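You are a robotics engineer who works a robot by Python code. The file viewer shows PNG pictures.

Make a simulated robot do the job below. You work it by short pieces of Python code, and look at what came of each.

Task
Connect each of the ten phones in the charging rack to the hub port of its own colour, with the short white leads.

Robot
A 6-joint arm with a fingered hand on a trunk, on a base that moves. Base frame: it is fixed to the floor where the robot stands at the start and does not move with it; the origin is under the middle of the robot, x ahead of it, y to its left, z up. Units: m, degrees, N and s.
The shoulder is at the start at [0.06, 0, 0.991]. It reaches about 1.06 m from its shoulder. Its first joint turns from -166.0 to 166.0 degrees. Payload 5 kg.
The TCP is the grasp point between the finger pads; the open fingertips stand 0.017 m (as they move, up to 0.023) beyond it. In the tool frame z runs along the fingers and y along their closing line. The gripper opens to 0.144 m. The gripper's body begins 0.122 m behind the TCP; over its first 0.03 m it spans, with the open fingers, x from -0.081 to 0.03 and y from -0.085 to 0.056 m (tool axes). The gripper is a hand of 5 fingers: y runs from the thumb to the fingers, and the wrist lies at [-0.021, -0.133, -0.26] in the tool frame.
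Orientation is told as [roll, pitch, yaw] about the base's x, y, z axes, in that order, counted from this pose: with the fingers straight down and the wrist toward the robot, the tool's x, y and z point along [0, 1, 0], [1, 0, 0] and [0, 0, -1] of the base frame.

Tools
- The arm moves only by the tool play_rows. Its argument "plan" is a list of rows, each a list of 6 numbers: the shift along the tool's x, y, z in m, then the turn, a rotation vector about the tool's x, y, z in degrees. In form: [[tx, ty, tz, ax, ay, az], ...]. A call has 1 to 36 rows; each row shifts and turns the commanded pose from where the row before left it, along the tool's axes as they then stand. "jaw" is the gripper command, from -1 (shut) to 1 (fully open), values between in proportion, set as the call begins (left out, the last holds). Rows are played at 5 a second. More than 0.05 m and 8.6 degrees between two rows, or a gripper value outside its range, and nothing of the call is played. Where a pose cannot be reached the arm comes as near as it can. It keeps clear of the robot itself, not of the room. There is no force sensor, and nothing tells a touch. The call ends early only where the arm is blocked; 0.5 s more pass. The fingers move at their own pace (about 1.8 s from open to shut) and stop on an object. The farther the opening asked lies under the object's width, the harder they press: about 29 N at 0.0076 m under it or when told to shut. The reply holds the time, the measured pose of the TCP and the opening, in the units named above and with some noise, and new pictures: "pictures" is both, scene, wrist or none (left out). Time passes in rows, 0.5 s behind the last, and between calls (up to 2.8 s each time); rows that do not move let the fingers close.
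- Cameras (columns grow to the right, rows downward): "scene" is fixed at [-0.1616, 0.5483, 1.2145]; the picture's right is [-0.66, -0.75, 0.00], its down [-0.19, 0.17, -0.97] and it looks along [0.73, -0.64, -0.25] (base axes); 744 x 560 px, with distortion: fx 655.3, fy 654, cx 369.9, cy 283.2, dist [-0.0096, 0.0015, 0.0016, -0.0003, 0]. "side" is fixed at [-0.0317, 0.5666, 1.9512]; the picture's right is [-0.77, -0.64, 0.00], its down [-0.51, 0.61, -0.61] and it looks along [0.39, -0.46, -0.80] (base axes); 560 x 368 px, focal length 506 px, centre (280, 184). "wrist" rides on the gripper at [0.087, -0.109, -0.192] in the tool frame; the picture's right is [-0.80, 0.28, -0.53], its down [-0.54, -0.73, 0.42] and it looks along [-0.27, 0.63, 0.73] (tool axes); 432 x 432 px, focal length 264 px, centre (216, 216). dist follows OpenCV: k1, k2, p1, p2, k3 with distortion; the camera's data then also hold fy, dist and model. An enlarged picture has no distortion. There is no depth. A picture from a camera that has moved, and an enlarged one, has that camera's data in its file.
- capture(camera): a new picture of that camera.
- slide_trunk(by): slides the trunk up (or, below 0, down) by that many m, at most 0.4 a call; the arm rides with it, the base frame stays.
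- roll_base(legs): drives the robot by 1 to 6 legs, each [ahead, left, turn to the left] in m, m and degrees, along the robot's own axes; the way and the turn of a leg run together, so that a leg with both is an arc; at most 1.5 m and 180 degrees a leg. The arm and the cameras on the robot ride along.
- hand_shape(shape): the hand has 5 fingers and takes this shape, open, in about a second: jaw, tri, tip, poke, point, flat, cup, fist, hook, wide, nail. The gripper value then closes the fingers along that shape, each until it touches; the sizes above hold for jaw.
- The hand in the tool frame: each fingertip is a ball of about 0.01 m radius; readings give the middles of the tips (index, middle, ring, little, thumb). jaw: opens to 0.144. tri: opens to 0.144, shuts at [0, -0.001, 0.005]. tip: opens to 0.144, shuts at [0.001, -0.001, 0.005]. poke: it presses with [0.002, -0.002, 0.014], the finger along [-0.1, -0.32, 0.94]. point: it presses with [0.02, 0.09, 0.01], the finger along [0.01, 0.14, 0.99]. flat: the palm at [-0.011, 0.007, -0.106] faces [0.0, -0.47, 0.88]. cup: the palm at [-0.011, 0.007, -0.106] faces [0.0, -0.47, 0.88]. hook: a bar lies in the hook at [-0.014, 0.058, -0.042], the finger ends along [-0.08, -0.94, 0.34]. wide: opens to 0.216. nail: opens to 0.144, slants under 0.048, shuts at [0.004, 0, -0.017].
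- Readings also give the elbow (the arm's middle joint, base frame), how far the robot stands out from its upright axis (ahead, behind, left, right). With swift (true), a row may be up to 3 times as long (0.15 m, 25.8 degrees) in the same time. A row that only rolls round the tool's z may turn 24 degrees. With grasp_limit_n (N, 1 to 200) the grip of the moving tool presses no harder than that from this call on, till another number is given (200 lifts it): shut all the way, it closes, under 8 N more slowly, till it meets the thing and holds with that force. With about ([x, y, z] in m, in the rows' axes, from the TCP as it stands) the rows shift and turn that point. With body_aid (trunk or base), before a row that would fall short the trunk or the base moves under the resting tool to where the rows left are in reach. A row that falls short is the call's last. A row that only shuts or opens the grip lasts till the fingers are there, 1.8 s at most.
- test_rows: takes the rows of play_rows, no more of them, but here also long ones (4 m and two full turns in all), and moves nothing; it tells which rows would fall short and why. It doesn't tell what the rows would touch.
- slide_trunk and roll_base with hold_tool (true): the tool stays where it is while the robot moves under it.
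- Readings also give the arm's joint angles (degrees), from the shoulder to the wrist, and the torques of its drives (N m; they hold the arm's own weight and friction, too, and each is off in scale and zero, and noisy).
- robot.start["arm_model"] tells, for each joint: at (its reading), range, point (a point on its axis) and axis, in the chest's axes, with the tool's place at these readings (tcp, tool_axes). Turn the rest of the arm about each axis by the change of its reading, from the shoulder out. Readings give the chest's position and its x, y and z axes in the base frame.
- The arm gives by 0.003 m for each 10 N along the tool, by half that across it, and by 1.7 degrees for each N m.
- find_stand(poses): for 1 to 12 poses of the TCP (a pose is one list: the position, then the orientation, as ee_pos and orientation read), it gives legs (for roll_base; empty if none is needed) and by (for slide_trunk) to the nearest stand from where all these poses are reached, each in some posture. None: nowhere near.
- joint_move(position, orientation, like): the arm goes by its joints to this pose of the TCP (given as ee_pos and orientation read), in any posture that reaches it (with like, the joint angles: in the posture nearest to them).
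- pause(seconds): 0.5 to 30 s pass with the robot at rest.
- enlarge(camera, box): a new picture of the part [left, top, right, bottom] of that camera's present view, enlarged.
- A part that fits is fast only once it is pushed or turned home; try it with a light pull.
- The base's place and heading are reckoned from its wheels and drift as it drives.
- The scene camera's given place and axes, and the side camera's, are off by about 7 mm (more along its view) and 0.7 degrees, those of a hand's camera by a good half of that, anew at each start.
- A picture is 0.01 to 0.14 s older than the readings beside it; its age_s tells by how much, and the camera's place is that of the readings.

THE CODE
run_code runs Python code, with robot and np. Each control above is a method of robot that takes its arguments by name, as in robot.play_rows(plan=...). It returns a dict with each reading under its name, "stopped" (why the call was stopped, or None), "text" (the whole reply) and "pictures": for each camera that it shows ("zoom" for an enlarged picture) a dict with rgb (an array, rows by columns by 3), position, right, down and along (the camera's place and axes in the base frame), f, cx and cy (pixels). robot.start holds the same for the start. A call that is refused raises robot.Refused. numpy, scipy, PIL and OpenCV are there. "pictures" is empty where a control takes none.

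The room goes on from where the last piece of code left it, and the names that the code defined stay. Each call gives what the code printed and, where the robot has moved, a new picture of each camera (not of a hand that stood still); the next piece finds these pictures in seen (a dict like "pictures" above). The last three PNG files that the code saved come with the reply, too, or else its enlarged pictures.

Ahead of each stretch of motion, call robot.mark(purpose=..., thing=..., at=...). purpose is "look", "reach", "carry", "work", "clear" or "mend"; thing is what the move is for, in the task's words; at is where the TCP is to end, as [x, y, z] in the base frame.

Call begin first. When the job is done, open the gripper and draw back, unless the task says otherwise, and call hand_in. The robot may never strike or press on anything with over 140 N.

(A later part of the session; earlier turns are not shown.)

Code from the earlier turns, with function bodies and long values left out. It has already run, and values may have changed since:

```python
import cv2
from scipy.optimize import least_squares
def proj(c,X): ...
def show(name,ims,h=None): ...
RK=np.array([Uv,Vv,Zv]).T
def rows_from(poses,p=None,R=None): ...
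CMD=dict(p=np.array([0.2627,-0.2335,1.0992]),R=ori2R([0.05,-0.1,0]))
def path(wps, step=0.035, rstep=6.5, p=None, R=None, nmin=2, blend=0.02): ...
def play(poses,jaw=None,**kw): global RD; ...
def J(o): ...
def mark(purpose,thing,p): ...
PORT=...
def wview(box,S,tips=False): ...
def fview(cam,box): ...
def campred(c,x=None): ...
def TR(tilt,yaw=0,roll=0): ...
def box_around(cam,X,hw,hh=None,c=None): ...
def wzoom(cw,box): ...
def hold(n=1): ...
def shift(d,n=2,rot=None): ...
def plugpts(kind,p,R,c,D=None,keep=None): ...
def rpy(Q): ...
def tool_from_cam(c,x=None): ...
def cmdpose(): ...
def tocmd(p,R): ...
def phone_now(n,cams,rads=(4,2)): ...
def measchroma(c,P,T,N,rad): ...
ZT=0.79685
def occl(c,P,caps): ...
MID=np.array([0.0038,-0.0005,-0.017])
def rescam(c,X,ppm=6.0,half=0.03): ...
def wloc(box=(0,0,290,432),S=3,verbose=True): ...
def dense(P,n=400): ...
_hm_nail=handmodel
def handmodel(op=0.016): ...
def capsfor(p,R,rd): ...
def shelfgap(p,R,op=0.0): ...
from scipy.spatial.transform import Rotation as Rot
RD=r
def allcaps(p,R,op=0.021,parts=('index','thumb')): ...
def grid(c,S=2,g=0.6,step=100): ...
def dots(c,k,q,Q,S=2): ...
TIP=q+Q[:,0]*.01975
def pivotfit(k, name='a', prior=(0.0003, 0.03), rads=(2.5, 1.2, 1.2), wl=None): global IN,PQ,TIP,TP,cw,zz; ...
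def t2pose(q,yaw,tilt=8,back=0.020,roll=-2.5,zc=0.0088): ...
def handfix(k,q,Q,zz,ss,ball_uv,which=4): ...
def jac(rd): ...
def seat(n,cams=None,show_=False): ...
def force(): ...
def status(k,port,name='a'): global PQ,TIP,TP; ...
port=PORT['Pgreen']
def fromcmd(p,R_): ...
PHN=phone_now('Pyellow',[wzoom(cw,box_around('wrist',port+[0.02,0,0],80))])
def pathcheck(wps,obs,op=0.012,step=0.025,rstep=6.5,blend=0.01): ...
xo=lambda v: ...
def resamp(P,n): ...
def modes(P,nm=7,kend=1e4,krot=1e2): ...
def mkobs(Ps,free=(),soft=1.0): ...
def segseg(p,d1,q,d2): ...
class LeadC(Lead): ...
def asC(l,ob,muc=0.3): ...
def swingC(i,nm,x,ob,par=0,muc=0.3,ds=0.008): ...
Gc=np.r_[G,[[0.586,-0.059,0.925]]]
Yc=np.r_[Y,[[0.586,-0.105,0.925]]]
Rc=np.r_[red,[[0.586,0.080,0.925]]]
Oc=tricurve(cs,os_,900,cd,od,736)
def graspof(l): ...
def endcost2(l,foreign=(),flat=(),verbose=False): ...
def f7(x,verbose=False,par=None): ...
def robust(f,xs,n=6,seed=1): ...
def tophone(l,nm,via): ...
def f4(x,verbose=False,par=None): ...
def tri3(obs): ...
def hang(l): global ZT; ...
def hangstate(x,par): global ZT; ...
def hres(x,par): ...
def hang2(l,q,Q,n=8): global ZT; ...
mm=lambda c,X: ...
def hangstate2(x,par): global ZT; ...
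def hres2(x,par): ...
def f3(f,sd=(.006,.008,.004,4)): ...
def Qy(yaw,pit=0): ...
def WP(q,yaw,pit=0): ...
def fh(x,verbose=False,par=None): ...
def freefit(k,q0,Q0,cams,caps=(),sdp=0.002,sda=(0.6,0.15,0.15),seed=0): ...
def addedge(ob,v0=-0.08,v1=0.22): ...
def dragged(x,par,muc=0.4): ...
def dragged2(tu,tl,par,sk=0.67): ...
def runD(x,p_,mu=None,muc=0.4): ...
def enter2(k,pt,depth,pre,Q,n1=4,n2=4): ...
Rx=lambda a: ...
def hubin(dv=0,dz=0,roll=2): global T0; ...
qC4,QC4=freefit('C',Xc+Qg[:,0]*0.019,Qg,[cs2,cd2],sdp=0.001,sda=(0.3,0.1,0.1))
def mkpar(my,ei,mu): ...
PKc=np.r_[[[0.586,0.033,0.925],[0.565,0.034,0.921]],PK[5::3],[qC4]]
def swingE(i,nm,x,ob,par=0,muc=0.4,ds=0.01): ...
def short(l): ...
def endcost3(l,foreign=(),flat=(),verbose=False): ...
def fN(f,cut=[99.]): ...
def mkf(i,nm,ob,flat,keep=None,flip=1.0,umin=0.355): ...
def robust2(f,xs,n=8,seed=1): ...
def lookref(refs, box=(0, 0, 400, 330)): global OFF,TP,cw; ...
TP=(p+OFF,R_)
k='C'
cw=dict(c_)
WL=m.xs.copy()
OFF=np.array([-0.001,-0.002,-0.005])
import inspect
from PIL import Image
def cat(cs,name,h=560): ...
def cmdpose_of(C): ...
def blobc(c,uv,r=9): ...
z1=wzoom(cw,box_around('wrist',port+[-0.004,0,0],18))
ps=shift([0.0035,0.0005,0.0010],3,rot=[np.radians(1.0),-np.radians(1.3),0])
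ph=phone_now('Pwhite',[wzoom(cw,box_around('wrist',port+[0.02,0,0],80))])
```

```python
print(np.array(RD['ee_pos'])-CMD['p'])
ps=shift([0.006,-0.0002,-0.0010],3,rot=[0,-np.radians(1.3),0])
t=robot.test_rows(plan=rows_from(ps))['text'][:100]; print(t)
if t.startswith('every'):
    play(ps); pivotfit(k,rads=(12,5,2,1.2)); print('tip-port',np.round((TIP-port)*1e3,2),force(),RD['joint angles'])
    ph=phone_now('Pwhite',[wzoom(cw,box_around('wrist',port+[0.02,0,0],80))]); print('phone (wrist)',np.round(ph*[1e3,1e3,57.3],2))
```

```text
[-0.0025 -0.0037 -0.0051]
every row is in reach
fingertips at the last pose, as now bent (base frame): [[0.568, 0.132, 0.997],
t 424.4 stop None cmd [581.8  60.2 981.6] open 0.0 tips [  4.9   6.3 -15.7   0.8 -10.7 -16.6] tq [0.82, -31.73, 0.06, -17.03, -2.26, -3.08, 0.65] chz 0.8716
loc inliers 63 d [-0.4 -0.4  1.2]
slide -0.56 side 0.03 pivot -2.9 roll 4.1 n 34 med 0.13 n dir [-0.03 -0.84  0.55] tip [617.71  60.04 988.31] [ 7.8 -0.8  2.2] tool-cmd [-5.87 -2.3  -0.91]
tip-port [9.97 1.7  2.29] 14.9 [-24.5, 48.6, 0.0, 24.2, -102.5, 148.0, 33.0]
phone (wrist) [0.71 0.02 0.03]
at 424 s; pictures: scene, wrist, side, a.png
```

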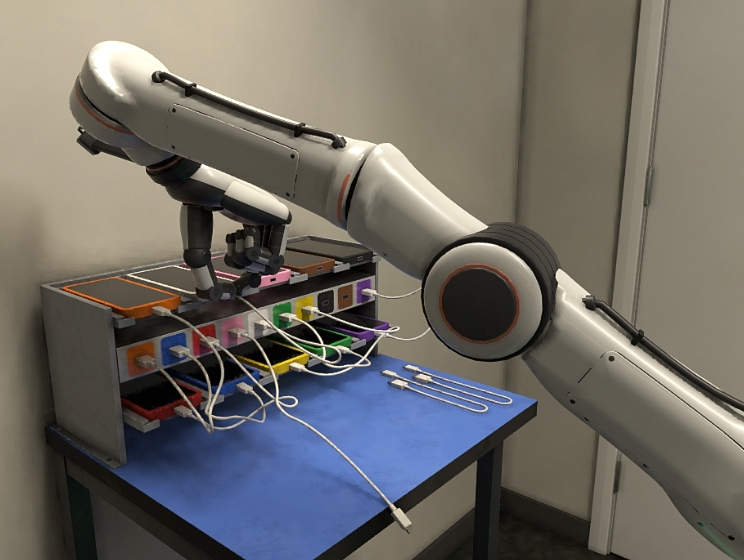

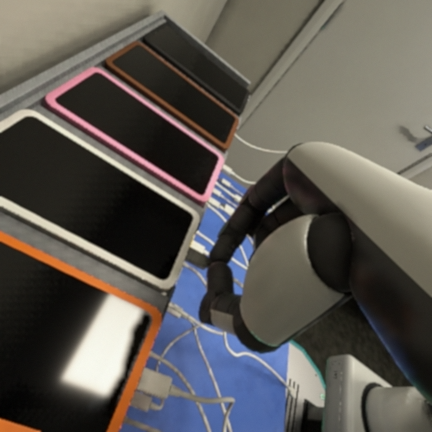

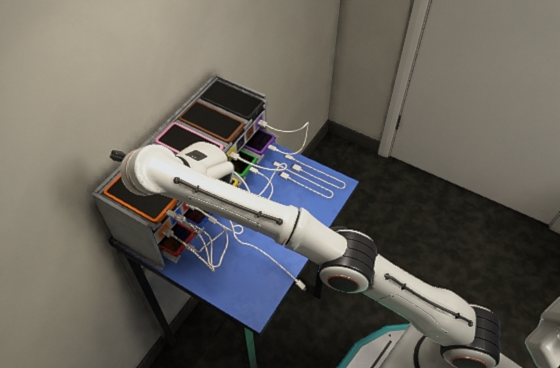

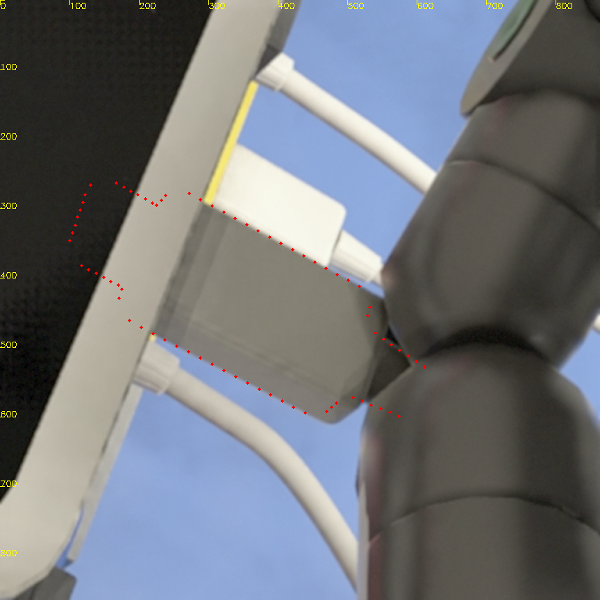

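```python
def homefit(nm,cams,ph=None,k=None):
    k=k or ('C' if nm[0]=='P' else 'A'); q0=PORT[nm]-[0.0113,0,0]+(np.r_[ph[:2],0] if ph is not None else 0)
    cs=[rescam(c,q0,6.0) for c in cams]; x=np.zeros(6); un=lambda x:(q0+x[:3],Rot.from_rotvec(x[3:]).as_matrix())
    caps=capsfor(*TP,RD)
    for rad in (7,4,2,1.5):
        ms=[]
        for c in cs:
            P,T,N,part,keep=plugpts(k,*un(x),c); m,nn,ok=measchroma(c,P,T,N,rad); ok&=part!=1; ok&=~occl(c,P,caps); ok&=(P[:,0]<q0[0]+0.008); ms.append((keep,m,nn,ok))
        f=lambda x:np.concatenate([np.sum((proj(c,plugpts(k,*un(x),c,keep=keep)[0])-m)*nn,1)[ok] for c,(keep,m,nn,ok) in zip(cs,ms)]+[x[:1]/0.002*.5,x[1:3]/0.0005*.5,x[3:]/0.04*.5])
        x=least_squares(f,x,loss='cauchy',f_scale=.6,x_scale=[1e-3]*3+[.05]*3).x
    q,Q=un(x); print(nm,'front face - port',np.round((q+Q[:,0]*0.011-PORT[nm]-(np.r_[ph[:2],0] if ph is not None else 0))*1e3,2),rpy(Q),[int(m[3].sum()) for m in ms])
    return [dots(c,k,q,Q) for c in cams]
show('a',homefit('Pwhite',[wzoom(cw,box_around('wrist',port-[0.008,0,0],28))],ph),700)
```

```text
Pwhite front face - port [ 0.37 -0.04 -0.11] [4.5 0.6 1.5] [38]
at 424 s; pictures: a.png
```

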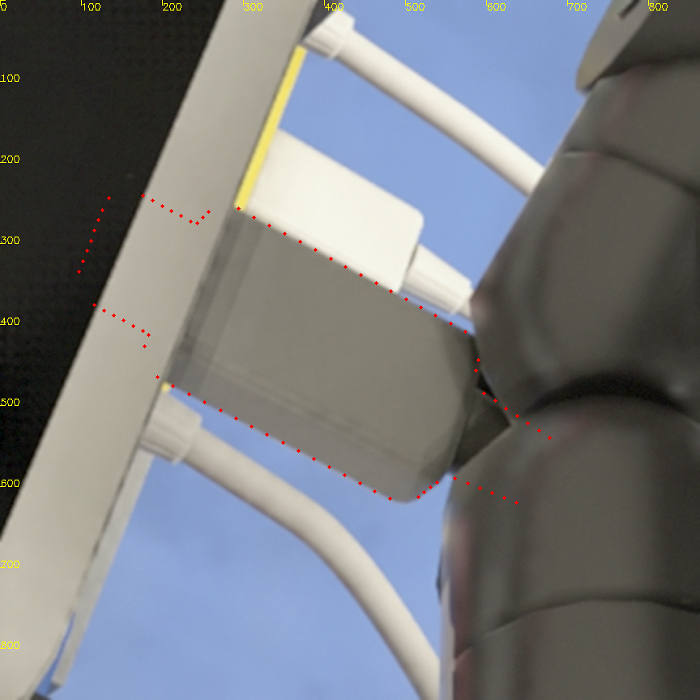

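```python
pho=phone_now('Porange',[wzoom(cw,box_around('wrist',PORT['Porange']+[0.02,0,0],80))]); print(np.round(pho*[1e3,1e3,57.3],2))
show('a',homefit('Porange',[wzoom(cw,box_around('wrist',PORT['Porange']-[0.008,0,0],36))],pho),700)
```

```text
[-0.24 -0.99  0.77]
Porange front face - port [-0.06  1.04  0.15] [ 3.4 -1.9  1.7] [48]
at 424 s; pictures: a.png
```

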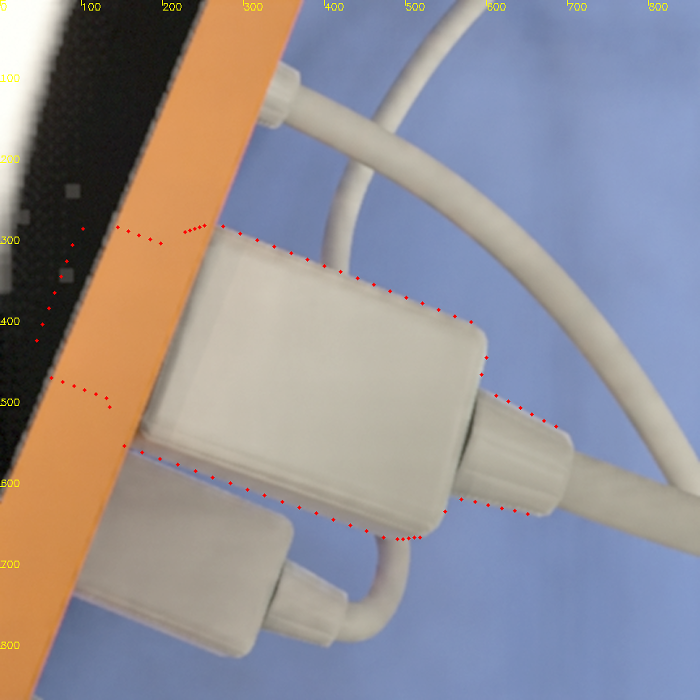

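```python
ps=shift([0.002,0,-0.0005],2,rot=[0,-np.radians(0.4),0])
play(ps); cw=wloc(); TP=tool_from_cam(cw); print('tool-cmd',np.round((TP[0]-cmdpose()[0])*1e3,2),force())
ph=phone_now('Pwhite',[wzoom(cw,box_around('wrist',port+[0.02,0,0],80))]); print('phone (wrist)',np.round(ph*[1e3,1e3,57.3],2))
show('a',homefit('Pwhite',[wzoom(cw,box_around('wrist',port-[0.008,0,0],28))],ph),600)
```

```text
t 425.2 stop None cmd [583.9  60.2 981.1] open 0.0 tips [  4.4   7.8 -14.4   0.1 -10.2 -16.6] tq [1.32, -29.69, 0.01, -17.74, -2.64, -3.89, 0.87] chz 0.8709
loc inliers 64 d [0.3 0.1 1.1]
tool-cmd [-6.99 -1.38  0.71] 23.4
phone (wrist) [0.75 0.01 0.02]
Pwhite front face - port [ 0.36 -0.22 -0.41] [5.1 2.3 1.6] [39]
at 425 s; pictures: scene, wrist, side, a.png
```

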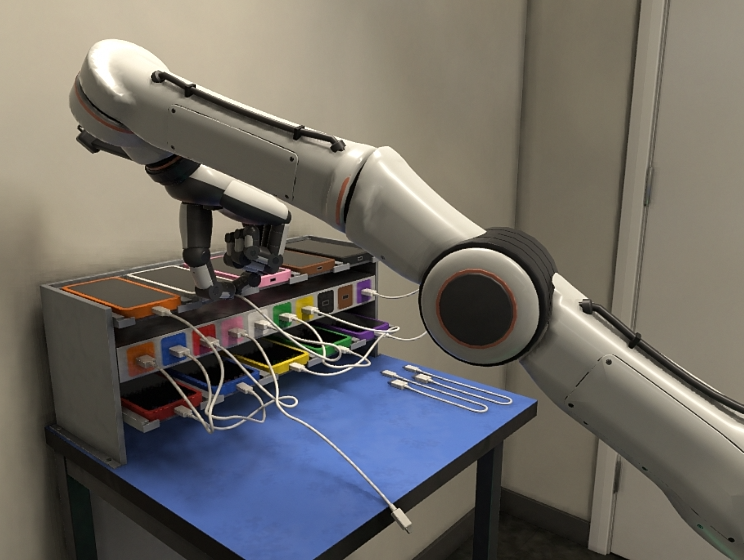

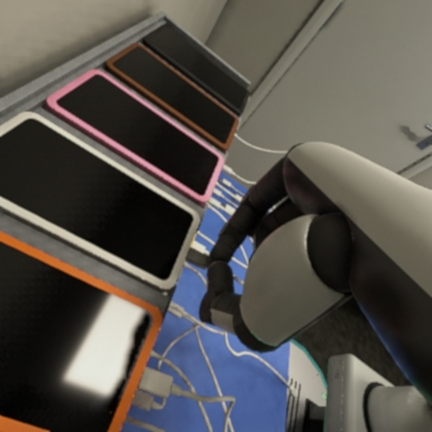

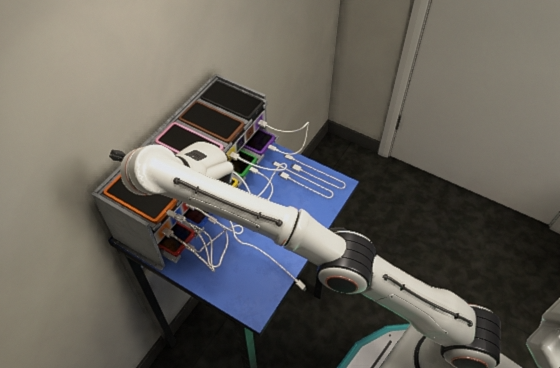

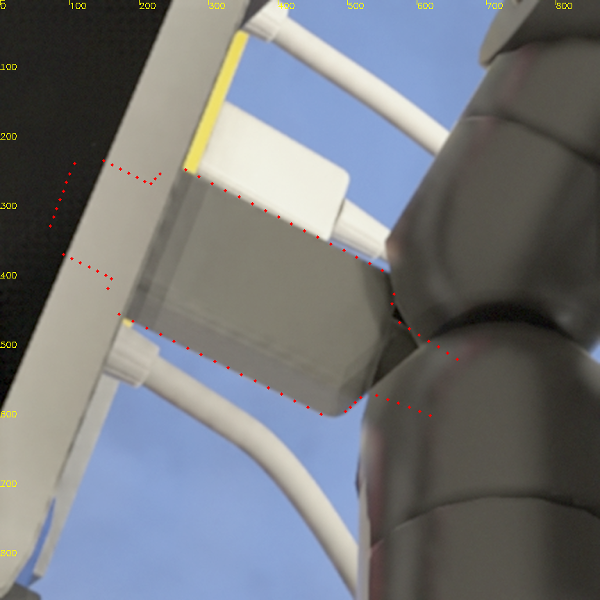

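```python
play(shift([-0.0085,0,0.0005],3)); cw=wloc(); TP=tool_from_cam(cw); print('tool-cmd',np.round((TP[0]-cmdpose()[0])*1e3,2),force())
ph=phone_now('Pwhite',[wzoom(cw,box_around('wrist',port+[0.02,0,0],80))]); print('phone (wrist)',np.round(ph*[1e3,1e3,57.3],2))
show('a',homefit('Pwhite',[wzoom(cw,box_around('wrist',port-[0.008,0,0],28))],ph),600)
```

```text
t 426.2 stop None cmd [575.3  60.2 981.7] open 0.0 tips [  6.2   6.9 -14.4   2.8 -11.  -17.1] tq [0.45, -32.98, 0.2, -15.92, -2.45, -0.94, -0.08] chz 0.8707
loc inliers 77 d [-1.4 -1.2  2. ]
tool-cmd [-2.14 -1.85 -3.69] -3.3
phone (wrist) [-0.07  0.17 -0.2 ]
Pwhite front face - port [ 0.48  0.06 -0.4 ] [ 6.3 -1.4 -0.5] [37]
at 426 s; pictures: scene, wrist, side, a.png
```

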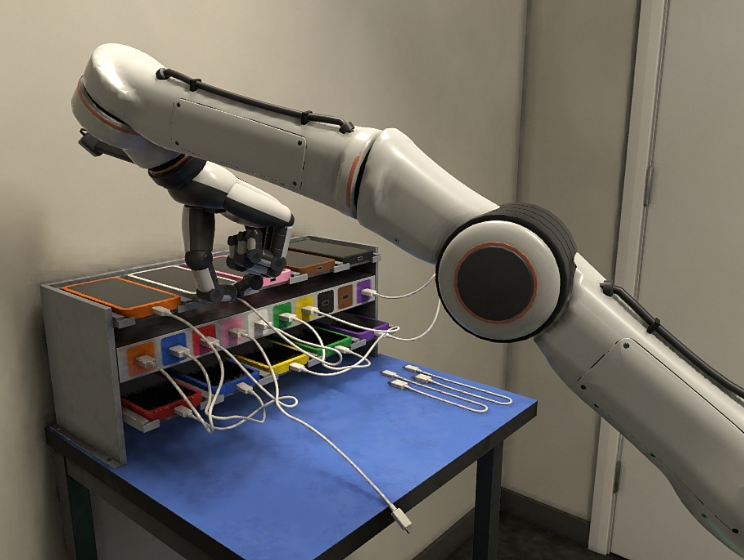

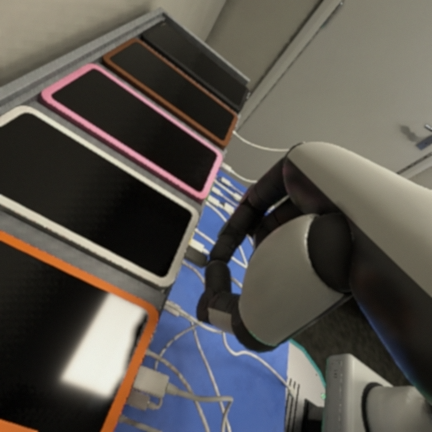

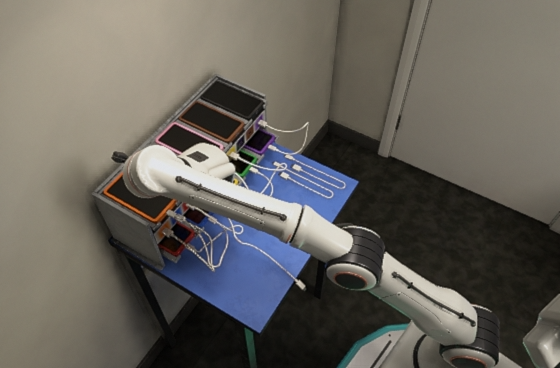

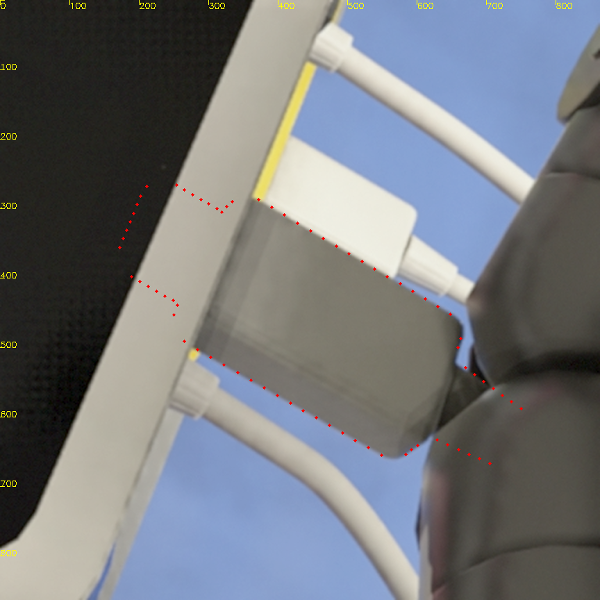

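```python
cs_=[fview('scene',box_around('scene',qC4,36)),fview('side',box_around('side',qC4,22))]
r_=freefit('C',qC4,QC4,cs_); print(r_[0]*1e3,rpy(r_[1]))
show('a',[dots(c,'C',r_[0],r_[1]) for c in cs_],550)
print(np.round(PKc*1e3))
```

```text
free [297.4  65.5 788.9] [ -5.5  29.5 174.1] 63.8
[297.3846  65.5353 788.9326] [ -5.5  29.5 174.1]
[[586.  33. 925.]
 [565.  34. 921.]
 [543.  40. 912.]
 [535.  39. 900.]
 [520.  46. 891.]
 [503.  57. 884.]
 [490.  68. 877.]
 [476.  77. 869.]
 [463.  76. 862.]
 [453.  69. 856.]
 [442.  64. 850.]
 [428.  61. 845.]
 [414.  61. 841.]
 [401.  60. 836.]
 [389.  58. 829.]
 [378.  57. 822.]
 [365.  57. 817.]
 [352.  58. 812.]
 [340.  60. 807.]
 [326.  62. 803.]
 [314.  63. 798.]
 [298.  65. 789.]]
at 426 s; pictures: a.png
```

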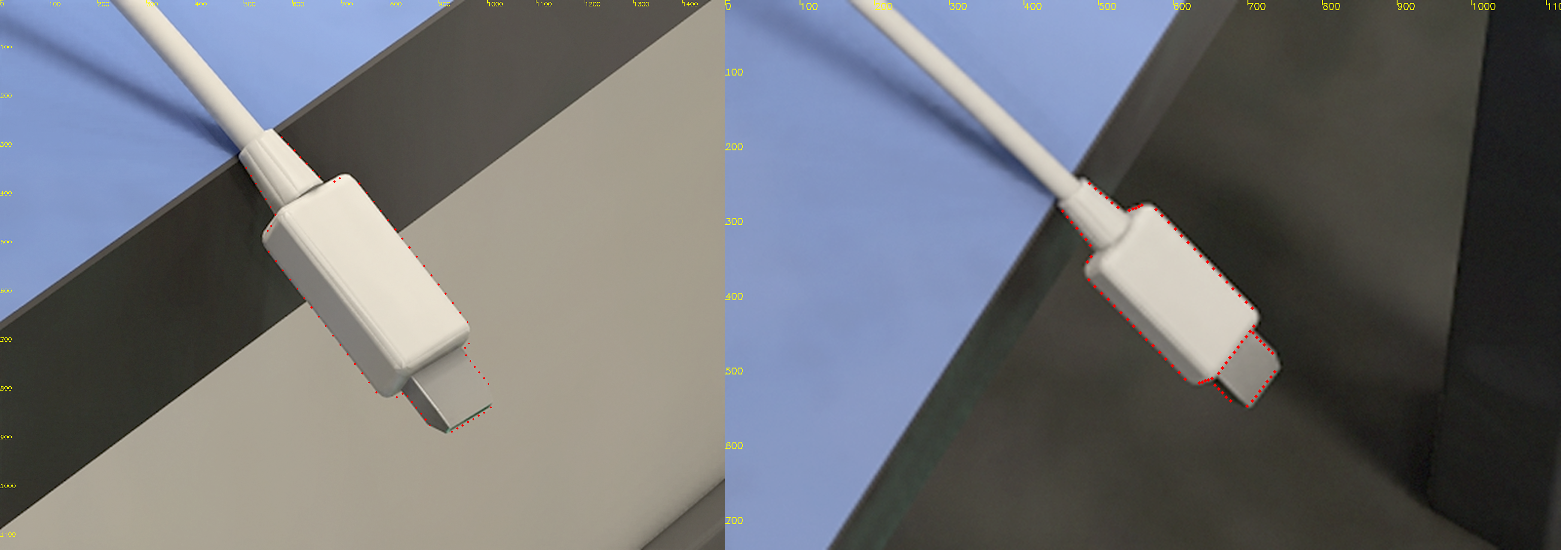

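```python
qC4,QC4=r_
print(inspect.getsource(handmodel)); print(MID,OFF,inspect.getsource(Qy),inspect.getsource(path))
def t2frame(q,Q,tilt=8,back=0.0212,up=0.0076,dz=0):
    e=rpy(Q); F=Qy(e[2],e[1]); R=F@TR(tilt,0,-2.5); c=q+F@np.array([-back,0,up+dz]); return c-R@MID,R
g,R=t2frame(qC4,QC4); print(g*1e3,(g+R@MID)*1e3,R[:,2])
def lowest(g,R,op):
    return {k_:round(float(min([1]+[(X[2]-r_-ZT) if X[0]>=0.313 else np.hypot(0.313-X[0],max(X[2]-ZT,0))-r_ for X,r_ in zip(g+P@R.T,r)]))*1e3,1) for k_,(P,r) in handmodel(op).items()}
print(lowest(g,R,0.004),lowest(g,R,0.012))
g2,R2=t2pose(np.array([.4,0,ZT+.0033]),0,8,back=0.0212,zc=0.011); print(lowest(g2,R2,0.004),lowest(g2,R2,0.012))
```

```text
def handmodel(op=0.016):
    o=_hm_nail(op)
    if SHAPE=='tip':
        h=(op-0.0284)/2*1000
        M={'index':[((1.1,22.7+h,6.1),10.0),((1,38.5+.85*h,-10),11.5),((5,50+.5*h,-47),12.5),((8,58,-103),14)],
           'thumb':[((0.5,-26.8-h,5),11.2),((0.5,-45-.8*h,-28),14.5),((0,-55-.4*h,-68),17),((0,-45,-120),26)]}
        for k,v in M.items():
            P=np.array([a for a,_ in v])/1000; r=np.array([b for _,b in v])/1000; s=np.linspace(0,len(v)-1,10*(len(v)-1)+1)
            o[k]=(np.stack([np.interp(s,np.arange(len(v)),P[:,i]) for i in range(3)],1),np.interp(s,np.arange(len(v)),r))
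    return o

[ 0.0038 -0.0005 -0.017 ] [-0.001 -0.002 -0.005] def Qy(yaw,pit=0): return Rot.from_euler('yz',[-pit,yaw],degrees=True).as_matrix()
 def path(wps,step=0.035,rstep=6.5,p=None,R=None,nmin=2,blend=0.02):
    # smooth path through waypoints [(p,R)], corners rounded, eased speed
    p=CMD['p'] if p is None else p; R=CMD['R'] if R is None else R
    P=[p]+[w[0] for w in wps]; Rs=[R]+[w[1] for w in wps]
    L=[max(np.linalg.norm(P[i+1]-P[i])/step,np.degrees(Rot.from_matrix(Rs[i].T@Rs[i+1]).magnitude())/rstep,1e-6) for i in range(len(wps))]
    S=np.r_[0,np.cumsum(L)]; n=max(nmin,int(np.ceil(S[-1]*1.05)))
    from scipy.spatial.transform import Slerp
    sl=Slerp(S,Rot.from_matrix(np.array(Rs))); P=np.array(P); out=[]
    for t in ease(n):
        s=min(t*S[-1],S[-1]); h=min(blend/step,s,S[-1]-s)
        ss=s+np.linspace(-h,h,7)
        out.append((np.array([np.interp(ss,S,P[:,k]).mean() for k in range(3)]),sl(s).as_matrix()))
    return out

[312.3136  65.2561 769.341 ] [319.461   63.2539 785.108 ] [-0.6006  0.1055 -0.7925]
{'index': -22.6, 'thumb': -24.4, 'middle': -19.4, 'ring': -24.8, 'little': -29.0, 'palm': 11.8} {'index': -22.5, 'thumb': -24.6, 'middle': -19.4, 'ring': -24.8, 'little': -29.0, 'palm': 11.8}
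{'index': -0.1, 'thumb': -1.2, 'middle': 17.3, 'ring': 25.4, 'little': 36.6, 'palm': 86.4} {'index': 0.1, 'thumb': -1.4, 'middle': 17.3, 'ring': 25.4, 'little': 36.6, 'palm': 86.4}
at 426 s; pictures: none, as the robot has not moved
```

```python
def t2frame(q,Q,tilt=8,back=0.0212,up=0.0076,dz=0):
    e=rpy(Q); F=Qy(e[2],-e[1]); R=F@TR(tilt,0,-2.5); c=q+F@np.array([-back,0,up+dz]); return c-R@MID,R
for tl in (8,12):
    g,R=t2frame(qC4,QC4,tl); print(g*1e3,(g+R@MID)*1e3,R[:,2]); print(lowest(g,R,0.004),lowest(g,R,0.012))
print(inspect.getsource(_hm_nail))
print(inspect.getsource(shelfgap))
```

```text
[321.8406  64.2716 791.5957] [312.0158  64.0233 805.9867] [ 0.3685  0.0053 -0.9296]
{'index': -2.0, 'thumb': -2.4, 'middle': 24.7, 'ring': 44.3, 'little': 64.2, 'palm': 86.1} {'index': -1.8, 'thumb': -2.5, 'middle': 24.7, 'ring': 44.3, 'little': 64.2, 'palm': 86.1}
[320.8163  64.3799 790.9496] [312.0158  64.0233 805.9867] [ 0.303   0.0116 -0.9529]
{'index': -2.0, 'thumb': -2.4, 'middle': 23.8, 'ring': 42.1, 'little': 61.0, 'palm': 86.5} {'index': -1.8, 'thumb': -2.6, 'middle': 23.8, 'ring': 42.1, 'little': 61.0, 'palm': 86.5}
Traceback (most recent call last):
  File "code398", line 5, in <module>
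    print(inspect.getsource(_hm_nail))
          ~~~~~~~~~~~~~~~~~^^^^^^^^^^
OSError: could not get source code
at 426 s; pictures: none, as the robot has not moved
```

```python
OFFr=np.array([-0.0002,-0.0029,-0.0061])
g,R=t2frame(qC4,QC4,9,back=0.0222,up=0.008)
p0,R0=cmdpose()
up1=(p0+[-0.008,0,0.022],R0)
def HP(c,yaw,tilt): 
    R_=TR(tilt,yaw,-2.5); return (np.array(c)-R_@MID-OFF,R_)
pre=(g-R[:,2]*0.016-OFFr,R)
wps=[up1,HP((0.51,0.06,1.02),35,5),HP((0.42,0.06,0.97),95,0),HP((0.335,0.064,0.885),155,-12),(g-R[:,2]*0.04-OFFr,R),pre]
pp=pathcheck(wps,{'pink':dense(PKc),'white':dense(WL) if WL.ndim==2 else WL,'or':dense(Oc),'red':dense(Rc)},step=0.04,rstep=11,blend=0.015)
print(len(pp), robot.test_rows(plan=rows_from(pp))['text'][:300])
```

```text
[564  55 989] -1 pink ind 71 | white thu 15 | or thu 38 | red thu 65 rack 31.5 cam [ 649  174 1181]
[554  55 996] 4 pink ind 80 | white thu 25 | or thu 45 | red thu 74 rack 42.7 cam [ 627  180 1189]
[541  55 997] 12 pink ind 82 | white ind 29 | or thu 50 | red thu 79 rack 52.6 cam [ 593  188 1192]
[526  55 998] 22 pink ind 86 | white ind 34 | or thu 60 | red thu 88 rack 63.2 cam [ 553  193 1194]
[510  55 999] 32 pink ind 91 | white ind 42 | or thu 74 | red ind 98 rack 74.0 cam [ 508  193 1196]
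[493  55 993] 44 pink ind 90 | white ind 46 | or thu 82 | red ind 98 rack 81.1 cam [ 463  192 1189]
[475  55 983] 56 pink ind 90 | white ind 48 | or thu 88 | red ind 95 rack 85.0 cam [ 418  186 1176]
[457  54 972] 68 pink ind 91 | white ind 51 | or ind 91 | red ind 91 rack 91.2 cam [ 374  174 1164]
[438  54 961] 81 pink ind 94 | white ind 58 | or ind 89 | red ind 86 rack 103.0 cam [ 331  156 1152]
[419  54 950] 94 pink ind 93 | white ind 67 | or ind 86 | red ind 86 rack 118.6 cam [ 293  133 1140]
[402  55 933] 107 pink ind 88 | white mid 78 | or ind 79 | red ind 86 rack 137.4 cam [ 256  111 1117]
[385  56 915] 120 pink ind 80 | white lit 72 | or ind 82 | red ind 91 rack 155.0 cam [ 226   86 1093]
[369  58 898] 132 pink ind 70 | white lit 72 | or ind 96 | red rin 92 rack 166.0 cam [ 202   59 1072]
[354  59 882] 143 pink ind 65 | white lit 78 | or ind 111 | red lit 91 rack 172.8 cam [ 185   33 1052]
[340  60 868] 153 pink ind 61 | white lit 91 | or rin 122 | red lit 94 rack 179.0 cam [ 174    9 1035]
[326  61 851] 162 pink ind 52 | white lit 107 | or lit 132 | red lit 105 rack 191.3 cam [ 160  -12 1010]
[313  62 837] 170 pink ind 43 | white lit 123 | or lit 141 | red lit 120 rack 204.3 cam [149 -30 988]
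[308  63 822] 174 pink ind 31 | white lit 130 | or lit 144 | red lit 125 rack 208.9 cam [148 -41 968]
[313  63 806] 174 pink thu 17 | white lit 127 | or lit 138 | red lit 118 rack 201.3 cam [152 -40 952]
19 every row is in reach
fingertips at the last pose, as now bent (base frame): [[0.289, 0.114, 0.822], [0.282, 0.1, 0.893], [0.302, 0.097, 0.91], [0.315, 0.097, 0.922], [0.293, 0.096, 0.824]]
at 426 s; pictures: scene, wrist, side
```

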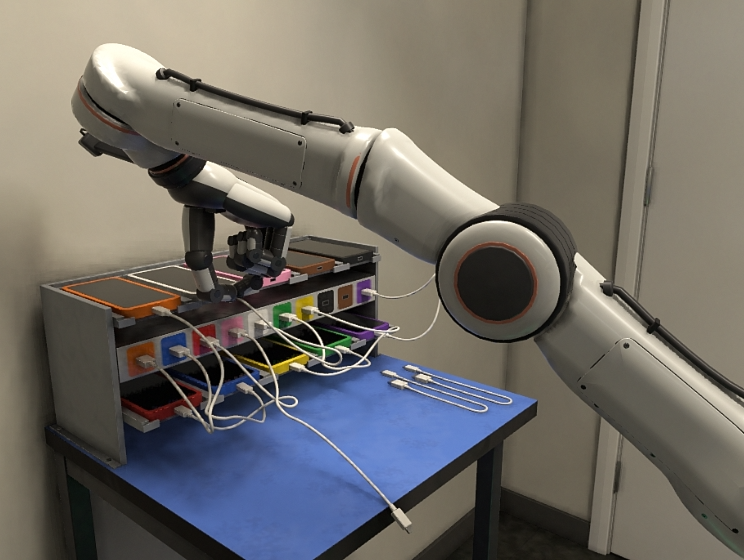

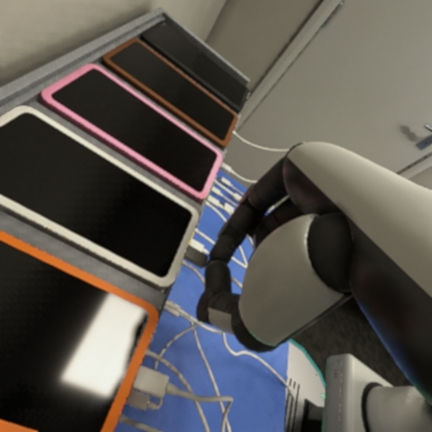

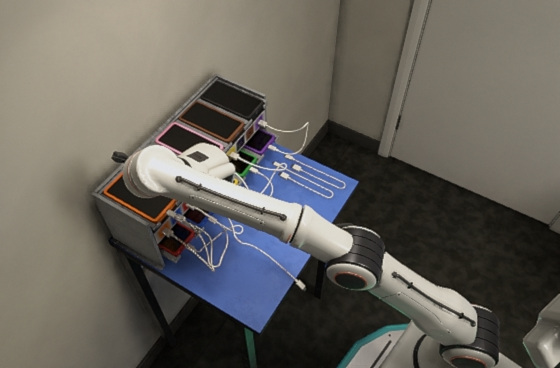

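```python
mark('clear','white lead',tocmd(*up1)[0])
play(hold(2)+path([tocmd(*up1)],nmin=2),jaw=J(0.012))
mark('reach','pink lead, phone plug',tocmd(*pre)[0])
play(path([tocmd(*w) for w in wps[1:]],step=0.04,rstep=11,blend=0.015),swift=True)
k='C'; q,Q=qC4,QC4
c_=wview((100,150,290,340),3); cw=dict(c_); l_=campred(c_); cw.update(p=l_['p'],R=l_['R'])
zz=wzoom(cw,box_around('wrist',q,45)); ss=fview('scene',box_around('scene',q+[0.01,0,0.012],45))
p,R_=tool_from_cam(cw); print('reading-cmd',(p-cmdpose()[0])*1e3)
F_=np.array(RD['fingertips']); print(proj(ss,p+F_[[0,4]]@R_.T)*2)
show('a',[dots(zz,k,q,Q),dots(ss,k,q,Q)],600)
```

```text
t 428.2 stop None cmd [ 567.3   60.2 1003.7] open 0.0128 tips [  4.6  16.8 -15.2   3.1 -17.7 -18.1] tq [1.37, -32.82, 0.0, -16.18, -2.59, -1.68, -0.04] chz 0.8707
t 432.8 stop None cmd [316.8  67.  813.3] open 0.0128 tips [  4.6  16.8 -15.2   3.1 -17.7 -18.1] tq [0.76, -11.59, -0.14, -16.83, 1.92, 1.3, 0.27] chz 0.8717
reading-cmd [-1.6968 -4.4055 -6.3402]
[[644.9978 420.4624]
 [996.0654 187.3523]]
at 433 s; pictures: scene, wrist, side, a.png
```

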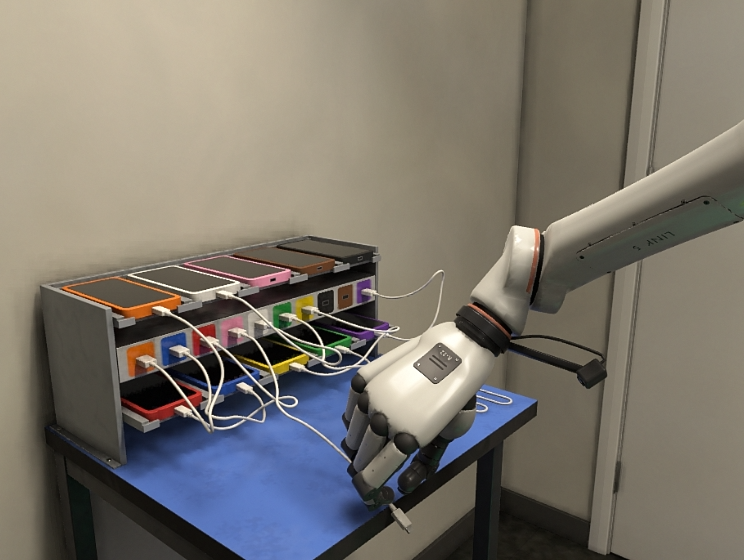

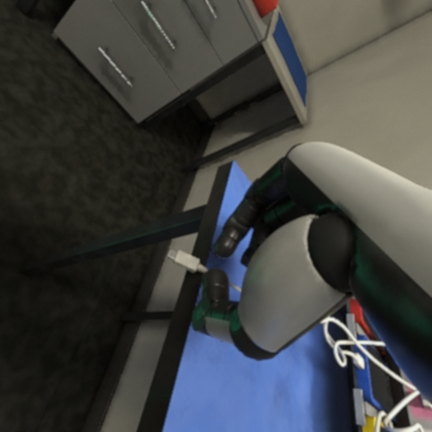

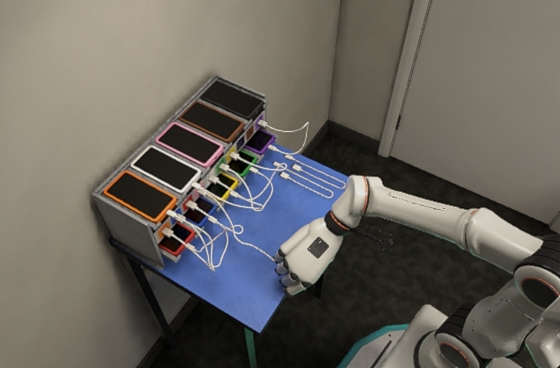

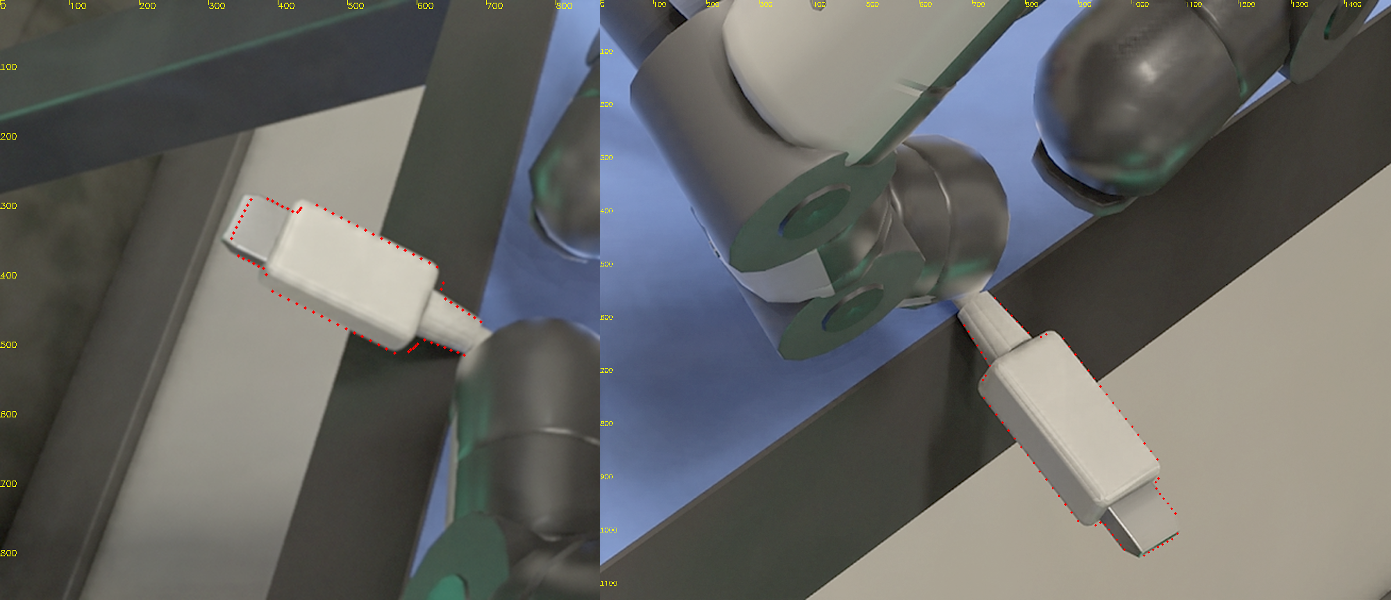

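```python
im=cv2.resize(ss['rgb'],None,fx=2,fy=2,interpolation=cv2.INTER_CUBIC)
for i,r0 in ((0,0.010),(4,0.0112)):
    X=p+R_@F_[i]; uv=proj(ss,X)*2+0.5; rr=r0/np.linalg.norm(X-ss['p'])*ss['f']*2; print(uv,rr)
    cv2.circle(im,(int(uv[0]),int(uv[1])),int(rr),(255,0,0),1)
Image.fromarray(im[0:700,350:1350]).save('a.png')
```

```text
[645.4978 420.9624] 147.81323194469076
[996.5654 187.8523] 160.8709534732207
at 433 s; pictures: a.png
```

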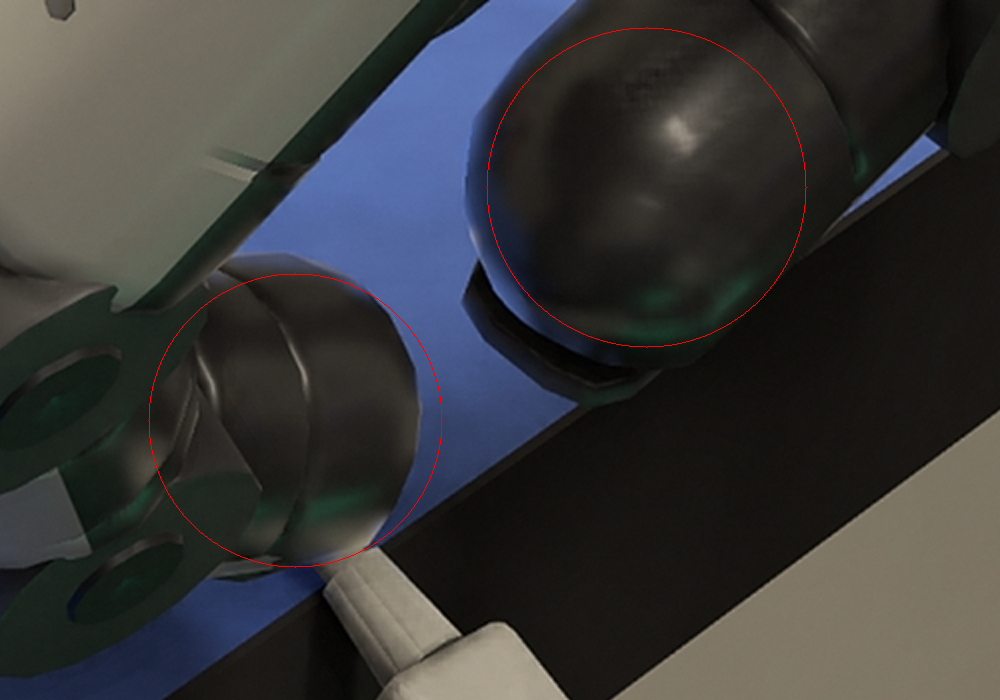

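```python
for uv in ((980,188),(990,193)):
    ph_,Rh,d=handfix(k,q,Q,zz,ss,np.array(uv)/2,4)
print(np.degrees(Rot.from_matrix(Rh@cmdpose()[1].T).as_rotvec()))
```

```text
hand - reading [ 1.31  0.2  -0.14] res 0.37 [-0.6 -1.9] hand - cmd [-0.39 -4.21 -6.48]
hand - reading [ 0.76 -0.2   0.55] res 0.39 [-0.5 -7.7] hand - cmd [-0.93 -4.61 -5.79]
[ 0.3946 -0.53    0.2567]
at 433 s; pictures: none, as the robot has not moved
```

```python
OFFr=np.array([-0.0006,-0.0043,-0.0062])
t=tocmd(g-OFFr,R); mark('reach','pink lead, phone plug',t[0])
play(path([t],nmin=4))
zz=wview((130,210,270,330),4); ss=fview('scene',box_around('scene',q+[0.01,0,0.012],45))
play(hold(2),jaw=-1,grasp_limit_n=10)
zz2=wview((130,210,270,330),4); ss2=fview('scene',box_around('scene',q+[0.01,0,0.012],45))
show('a',[zz,ss],560); show('b',[zz2,ss2],560)
```

```text
t 433.9 stop None cmd [322.9  68.5 798.5] open 0.013 tips [  4.1  17.2 -15.1   3.1 -17.7 -18.1] tq [1.84, -12.31, 0.24, -16.03, 1.93, 1.22, 0.13] chz 0.8717
t 435.2 stop None cmd [322.9  68.5 798.5] open 0.0001 tips [  5.2   8.3 -14.5   2.9 -10.7 -18.2] tq [1.35, -12.22, 0.57, -16.2, 1.83, 1.06, -0.02] chz 0.8717
at 435 s; pictures: scene, wrist, side, a.png, b.png
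```

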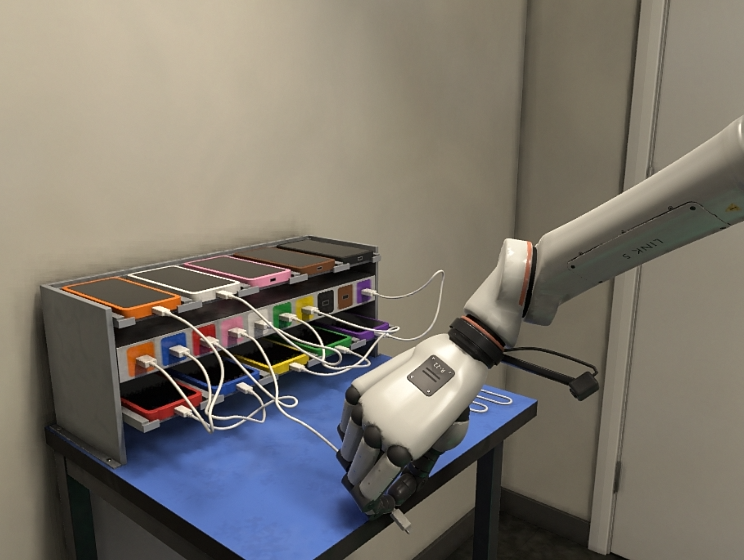

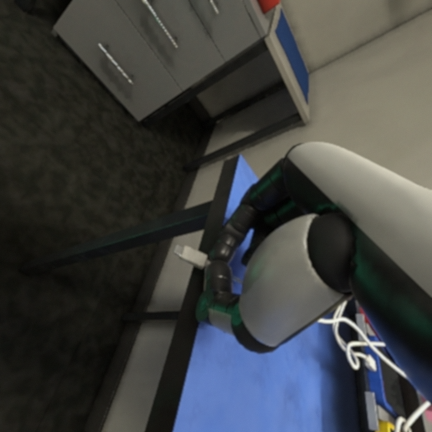

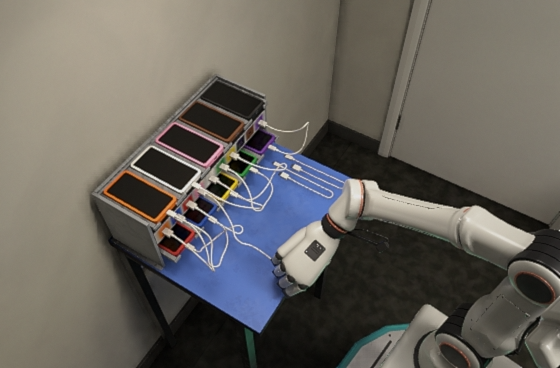

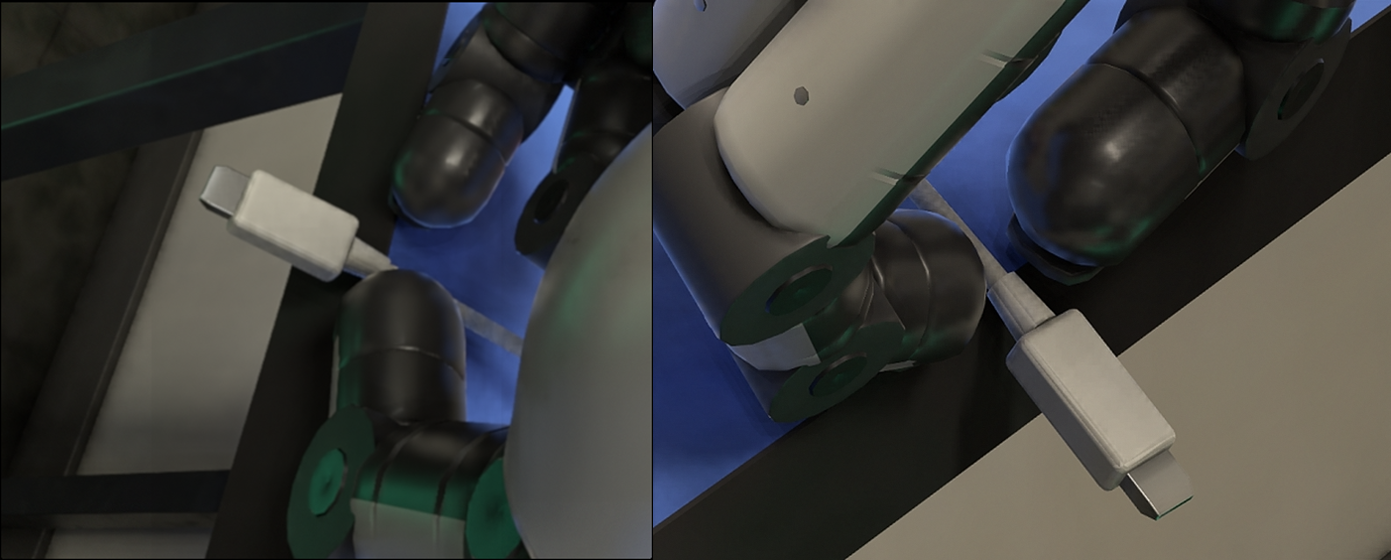

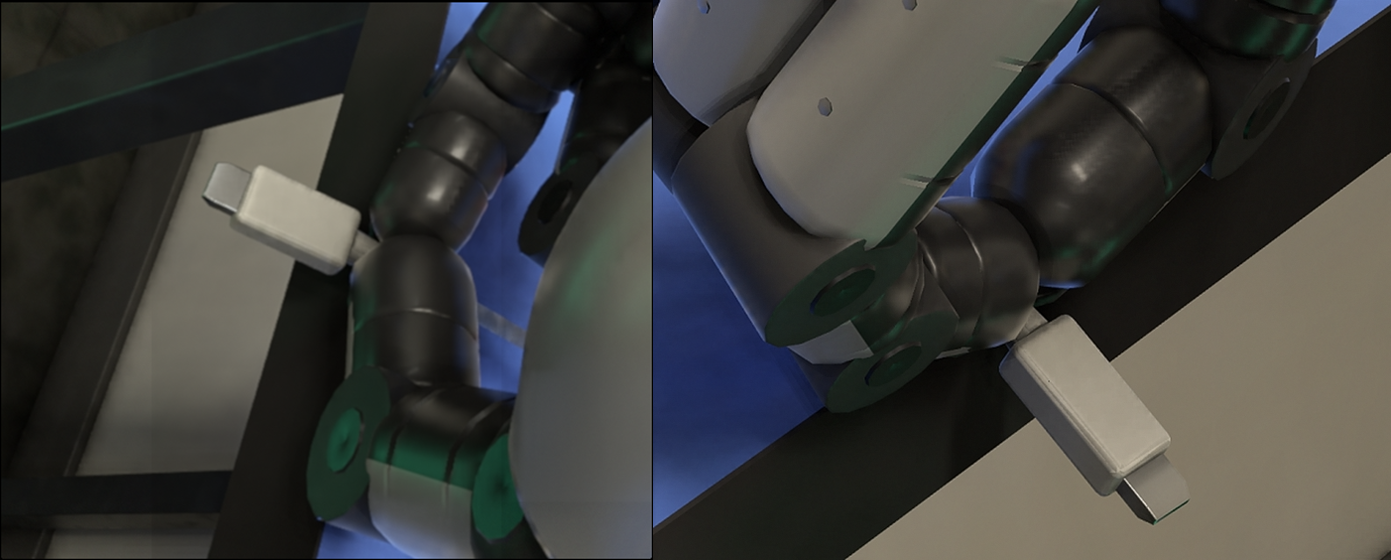

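```python
ph_,Rh=cmdpose(); ph_=ph_+OFFr
cs_=[fview('scene',box_around('scene',qC4,36)),fview('side',box_around('side',qC4,22))]
q,Q=freefit('C',qC4,QC4,cs_,allcaps(ph_,Rh,0.0)); IN=(Rh.T@(q-ph_),Rh.T@Q); print(IN[0]*1e3,rpy(TR(15)@IN[1]))
cS_=fview('scene',(130,250,420,470)); cD_=fview('side',(150,130,310,280))
show('a',[dots(c,'C',q,Q) for c in cs_],500)
def poly(c,Ps,name=None):
    im=grid(c).copy() if False else cv2.resize(c['rgb'],None,fx=2,fy=2,interpolation=cv2.INTER_CUBIC)
    cols=[(255,0,0),(0,255,0),(255,0,255),(255,255,0),(0,255,255),(255,128,0),(0,0,0)]
    for P,co in zip(Ps,cols):
        for uv in proj(c,np.array(P))*2+.5: cv2.circle(im,(int(uv[0]),int(uv[1])),2,co,-1)
    return im
show('b',[poly(cS_,[WL,PKc,Gc,Yc])]); show('c',[poly(cD_,[WL,PKc,Gc,Yc])])
seat('Pwhite');
```

```text
free [297.5  67.1 789.2] [ 19.3  17.2 166.1] 1.6
[24.4694  0.7511 -5.7998] [ 26.7 -17.6  -8.5]
Pwhite front face - port [ 0.4   0.21 -0.16] [ 0.4 -0.6  0.4] phone [-0.74 -0.22  0.04] [61, 66]
at 435 s; pictures: a.png, b.png, c.png
```

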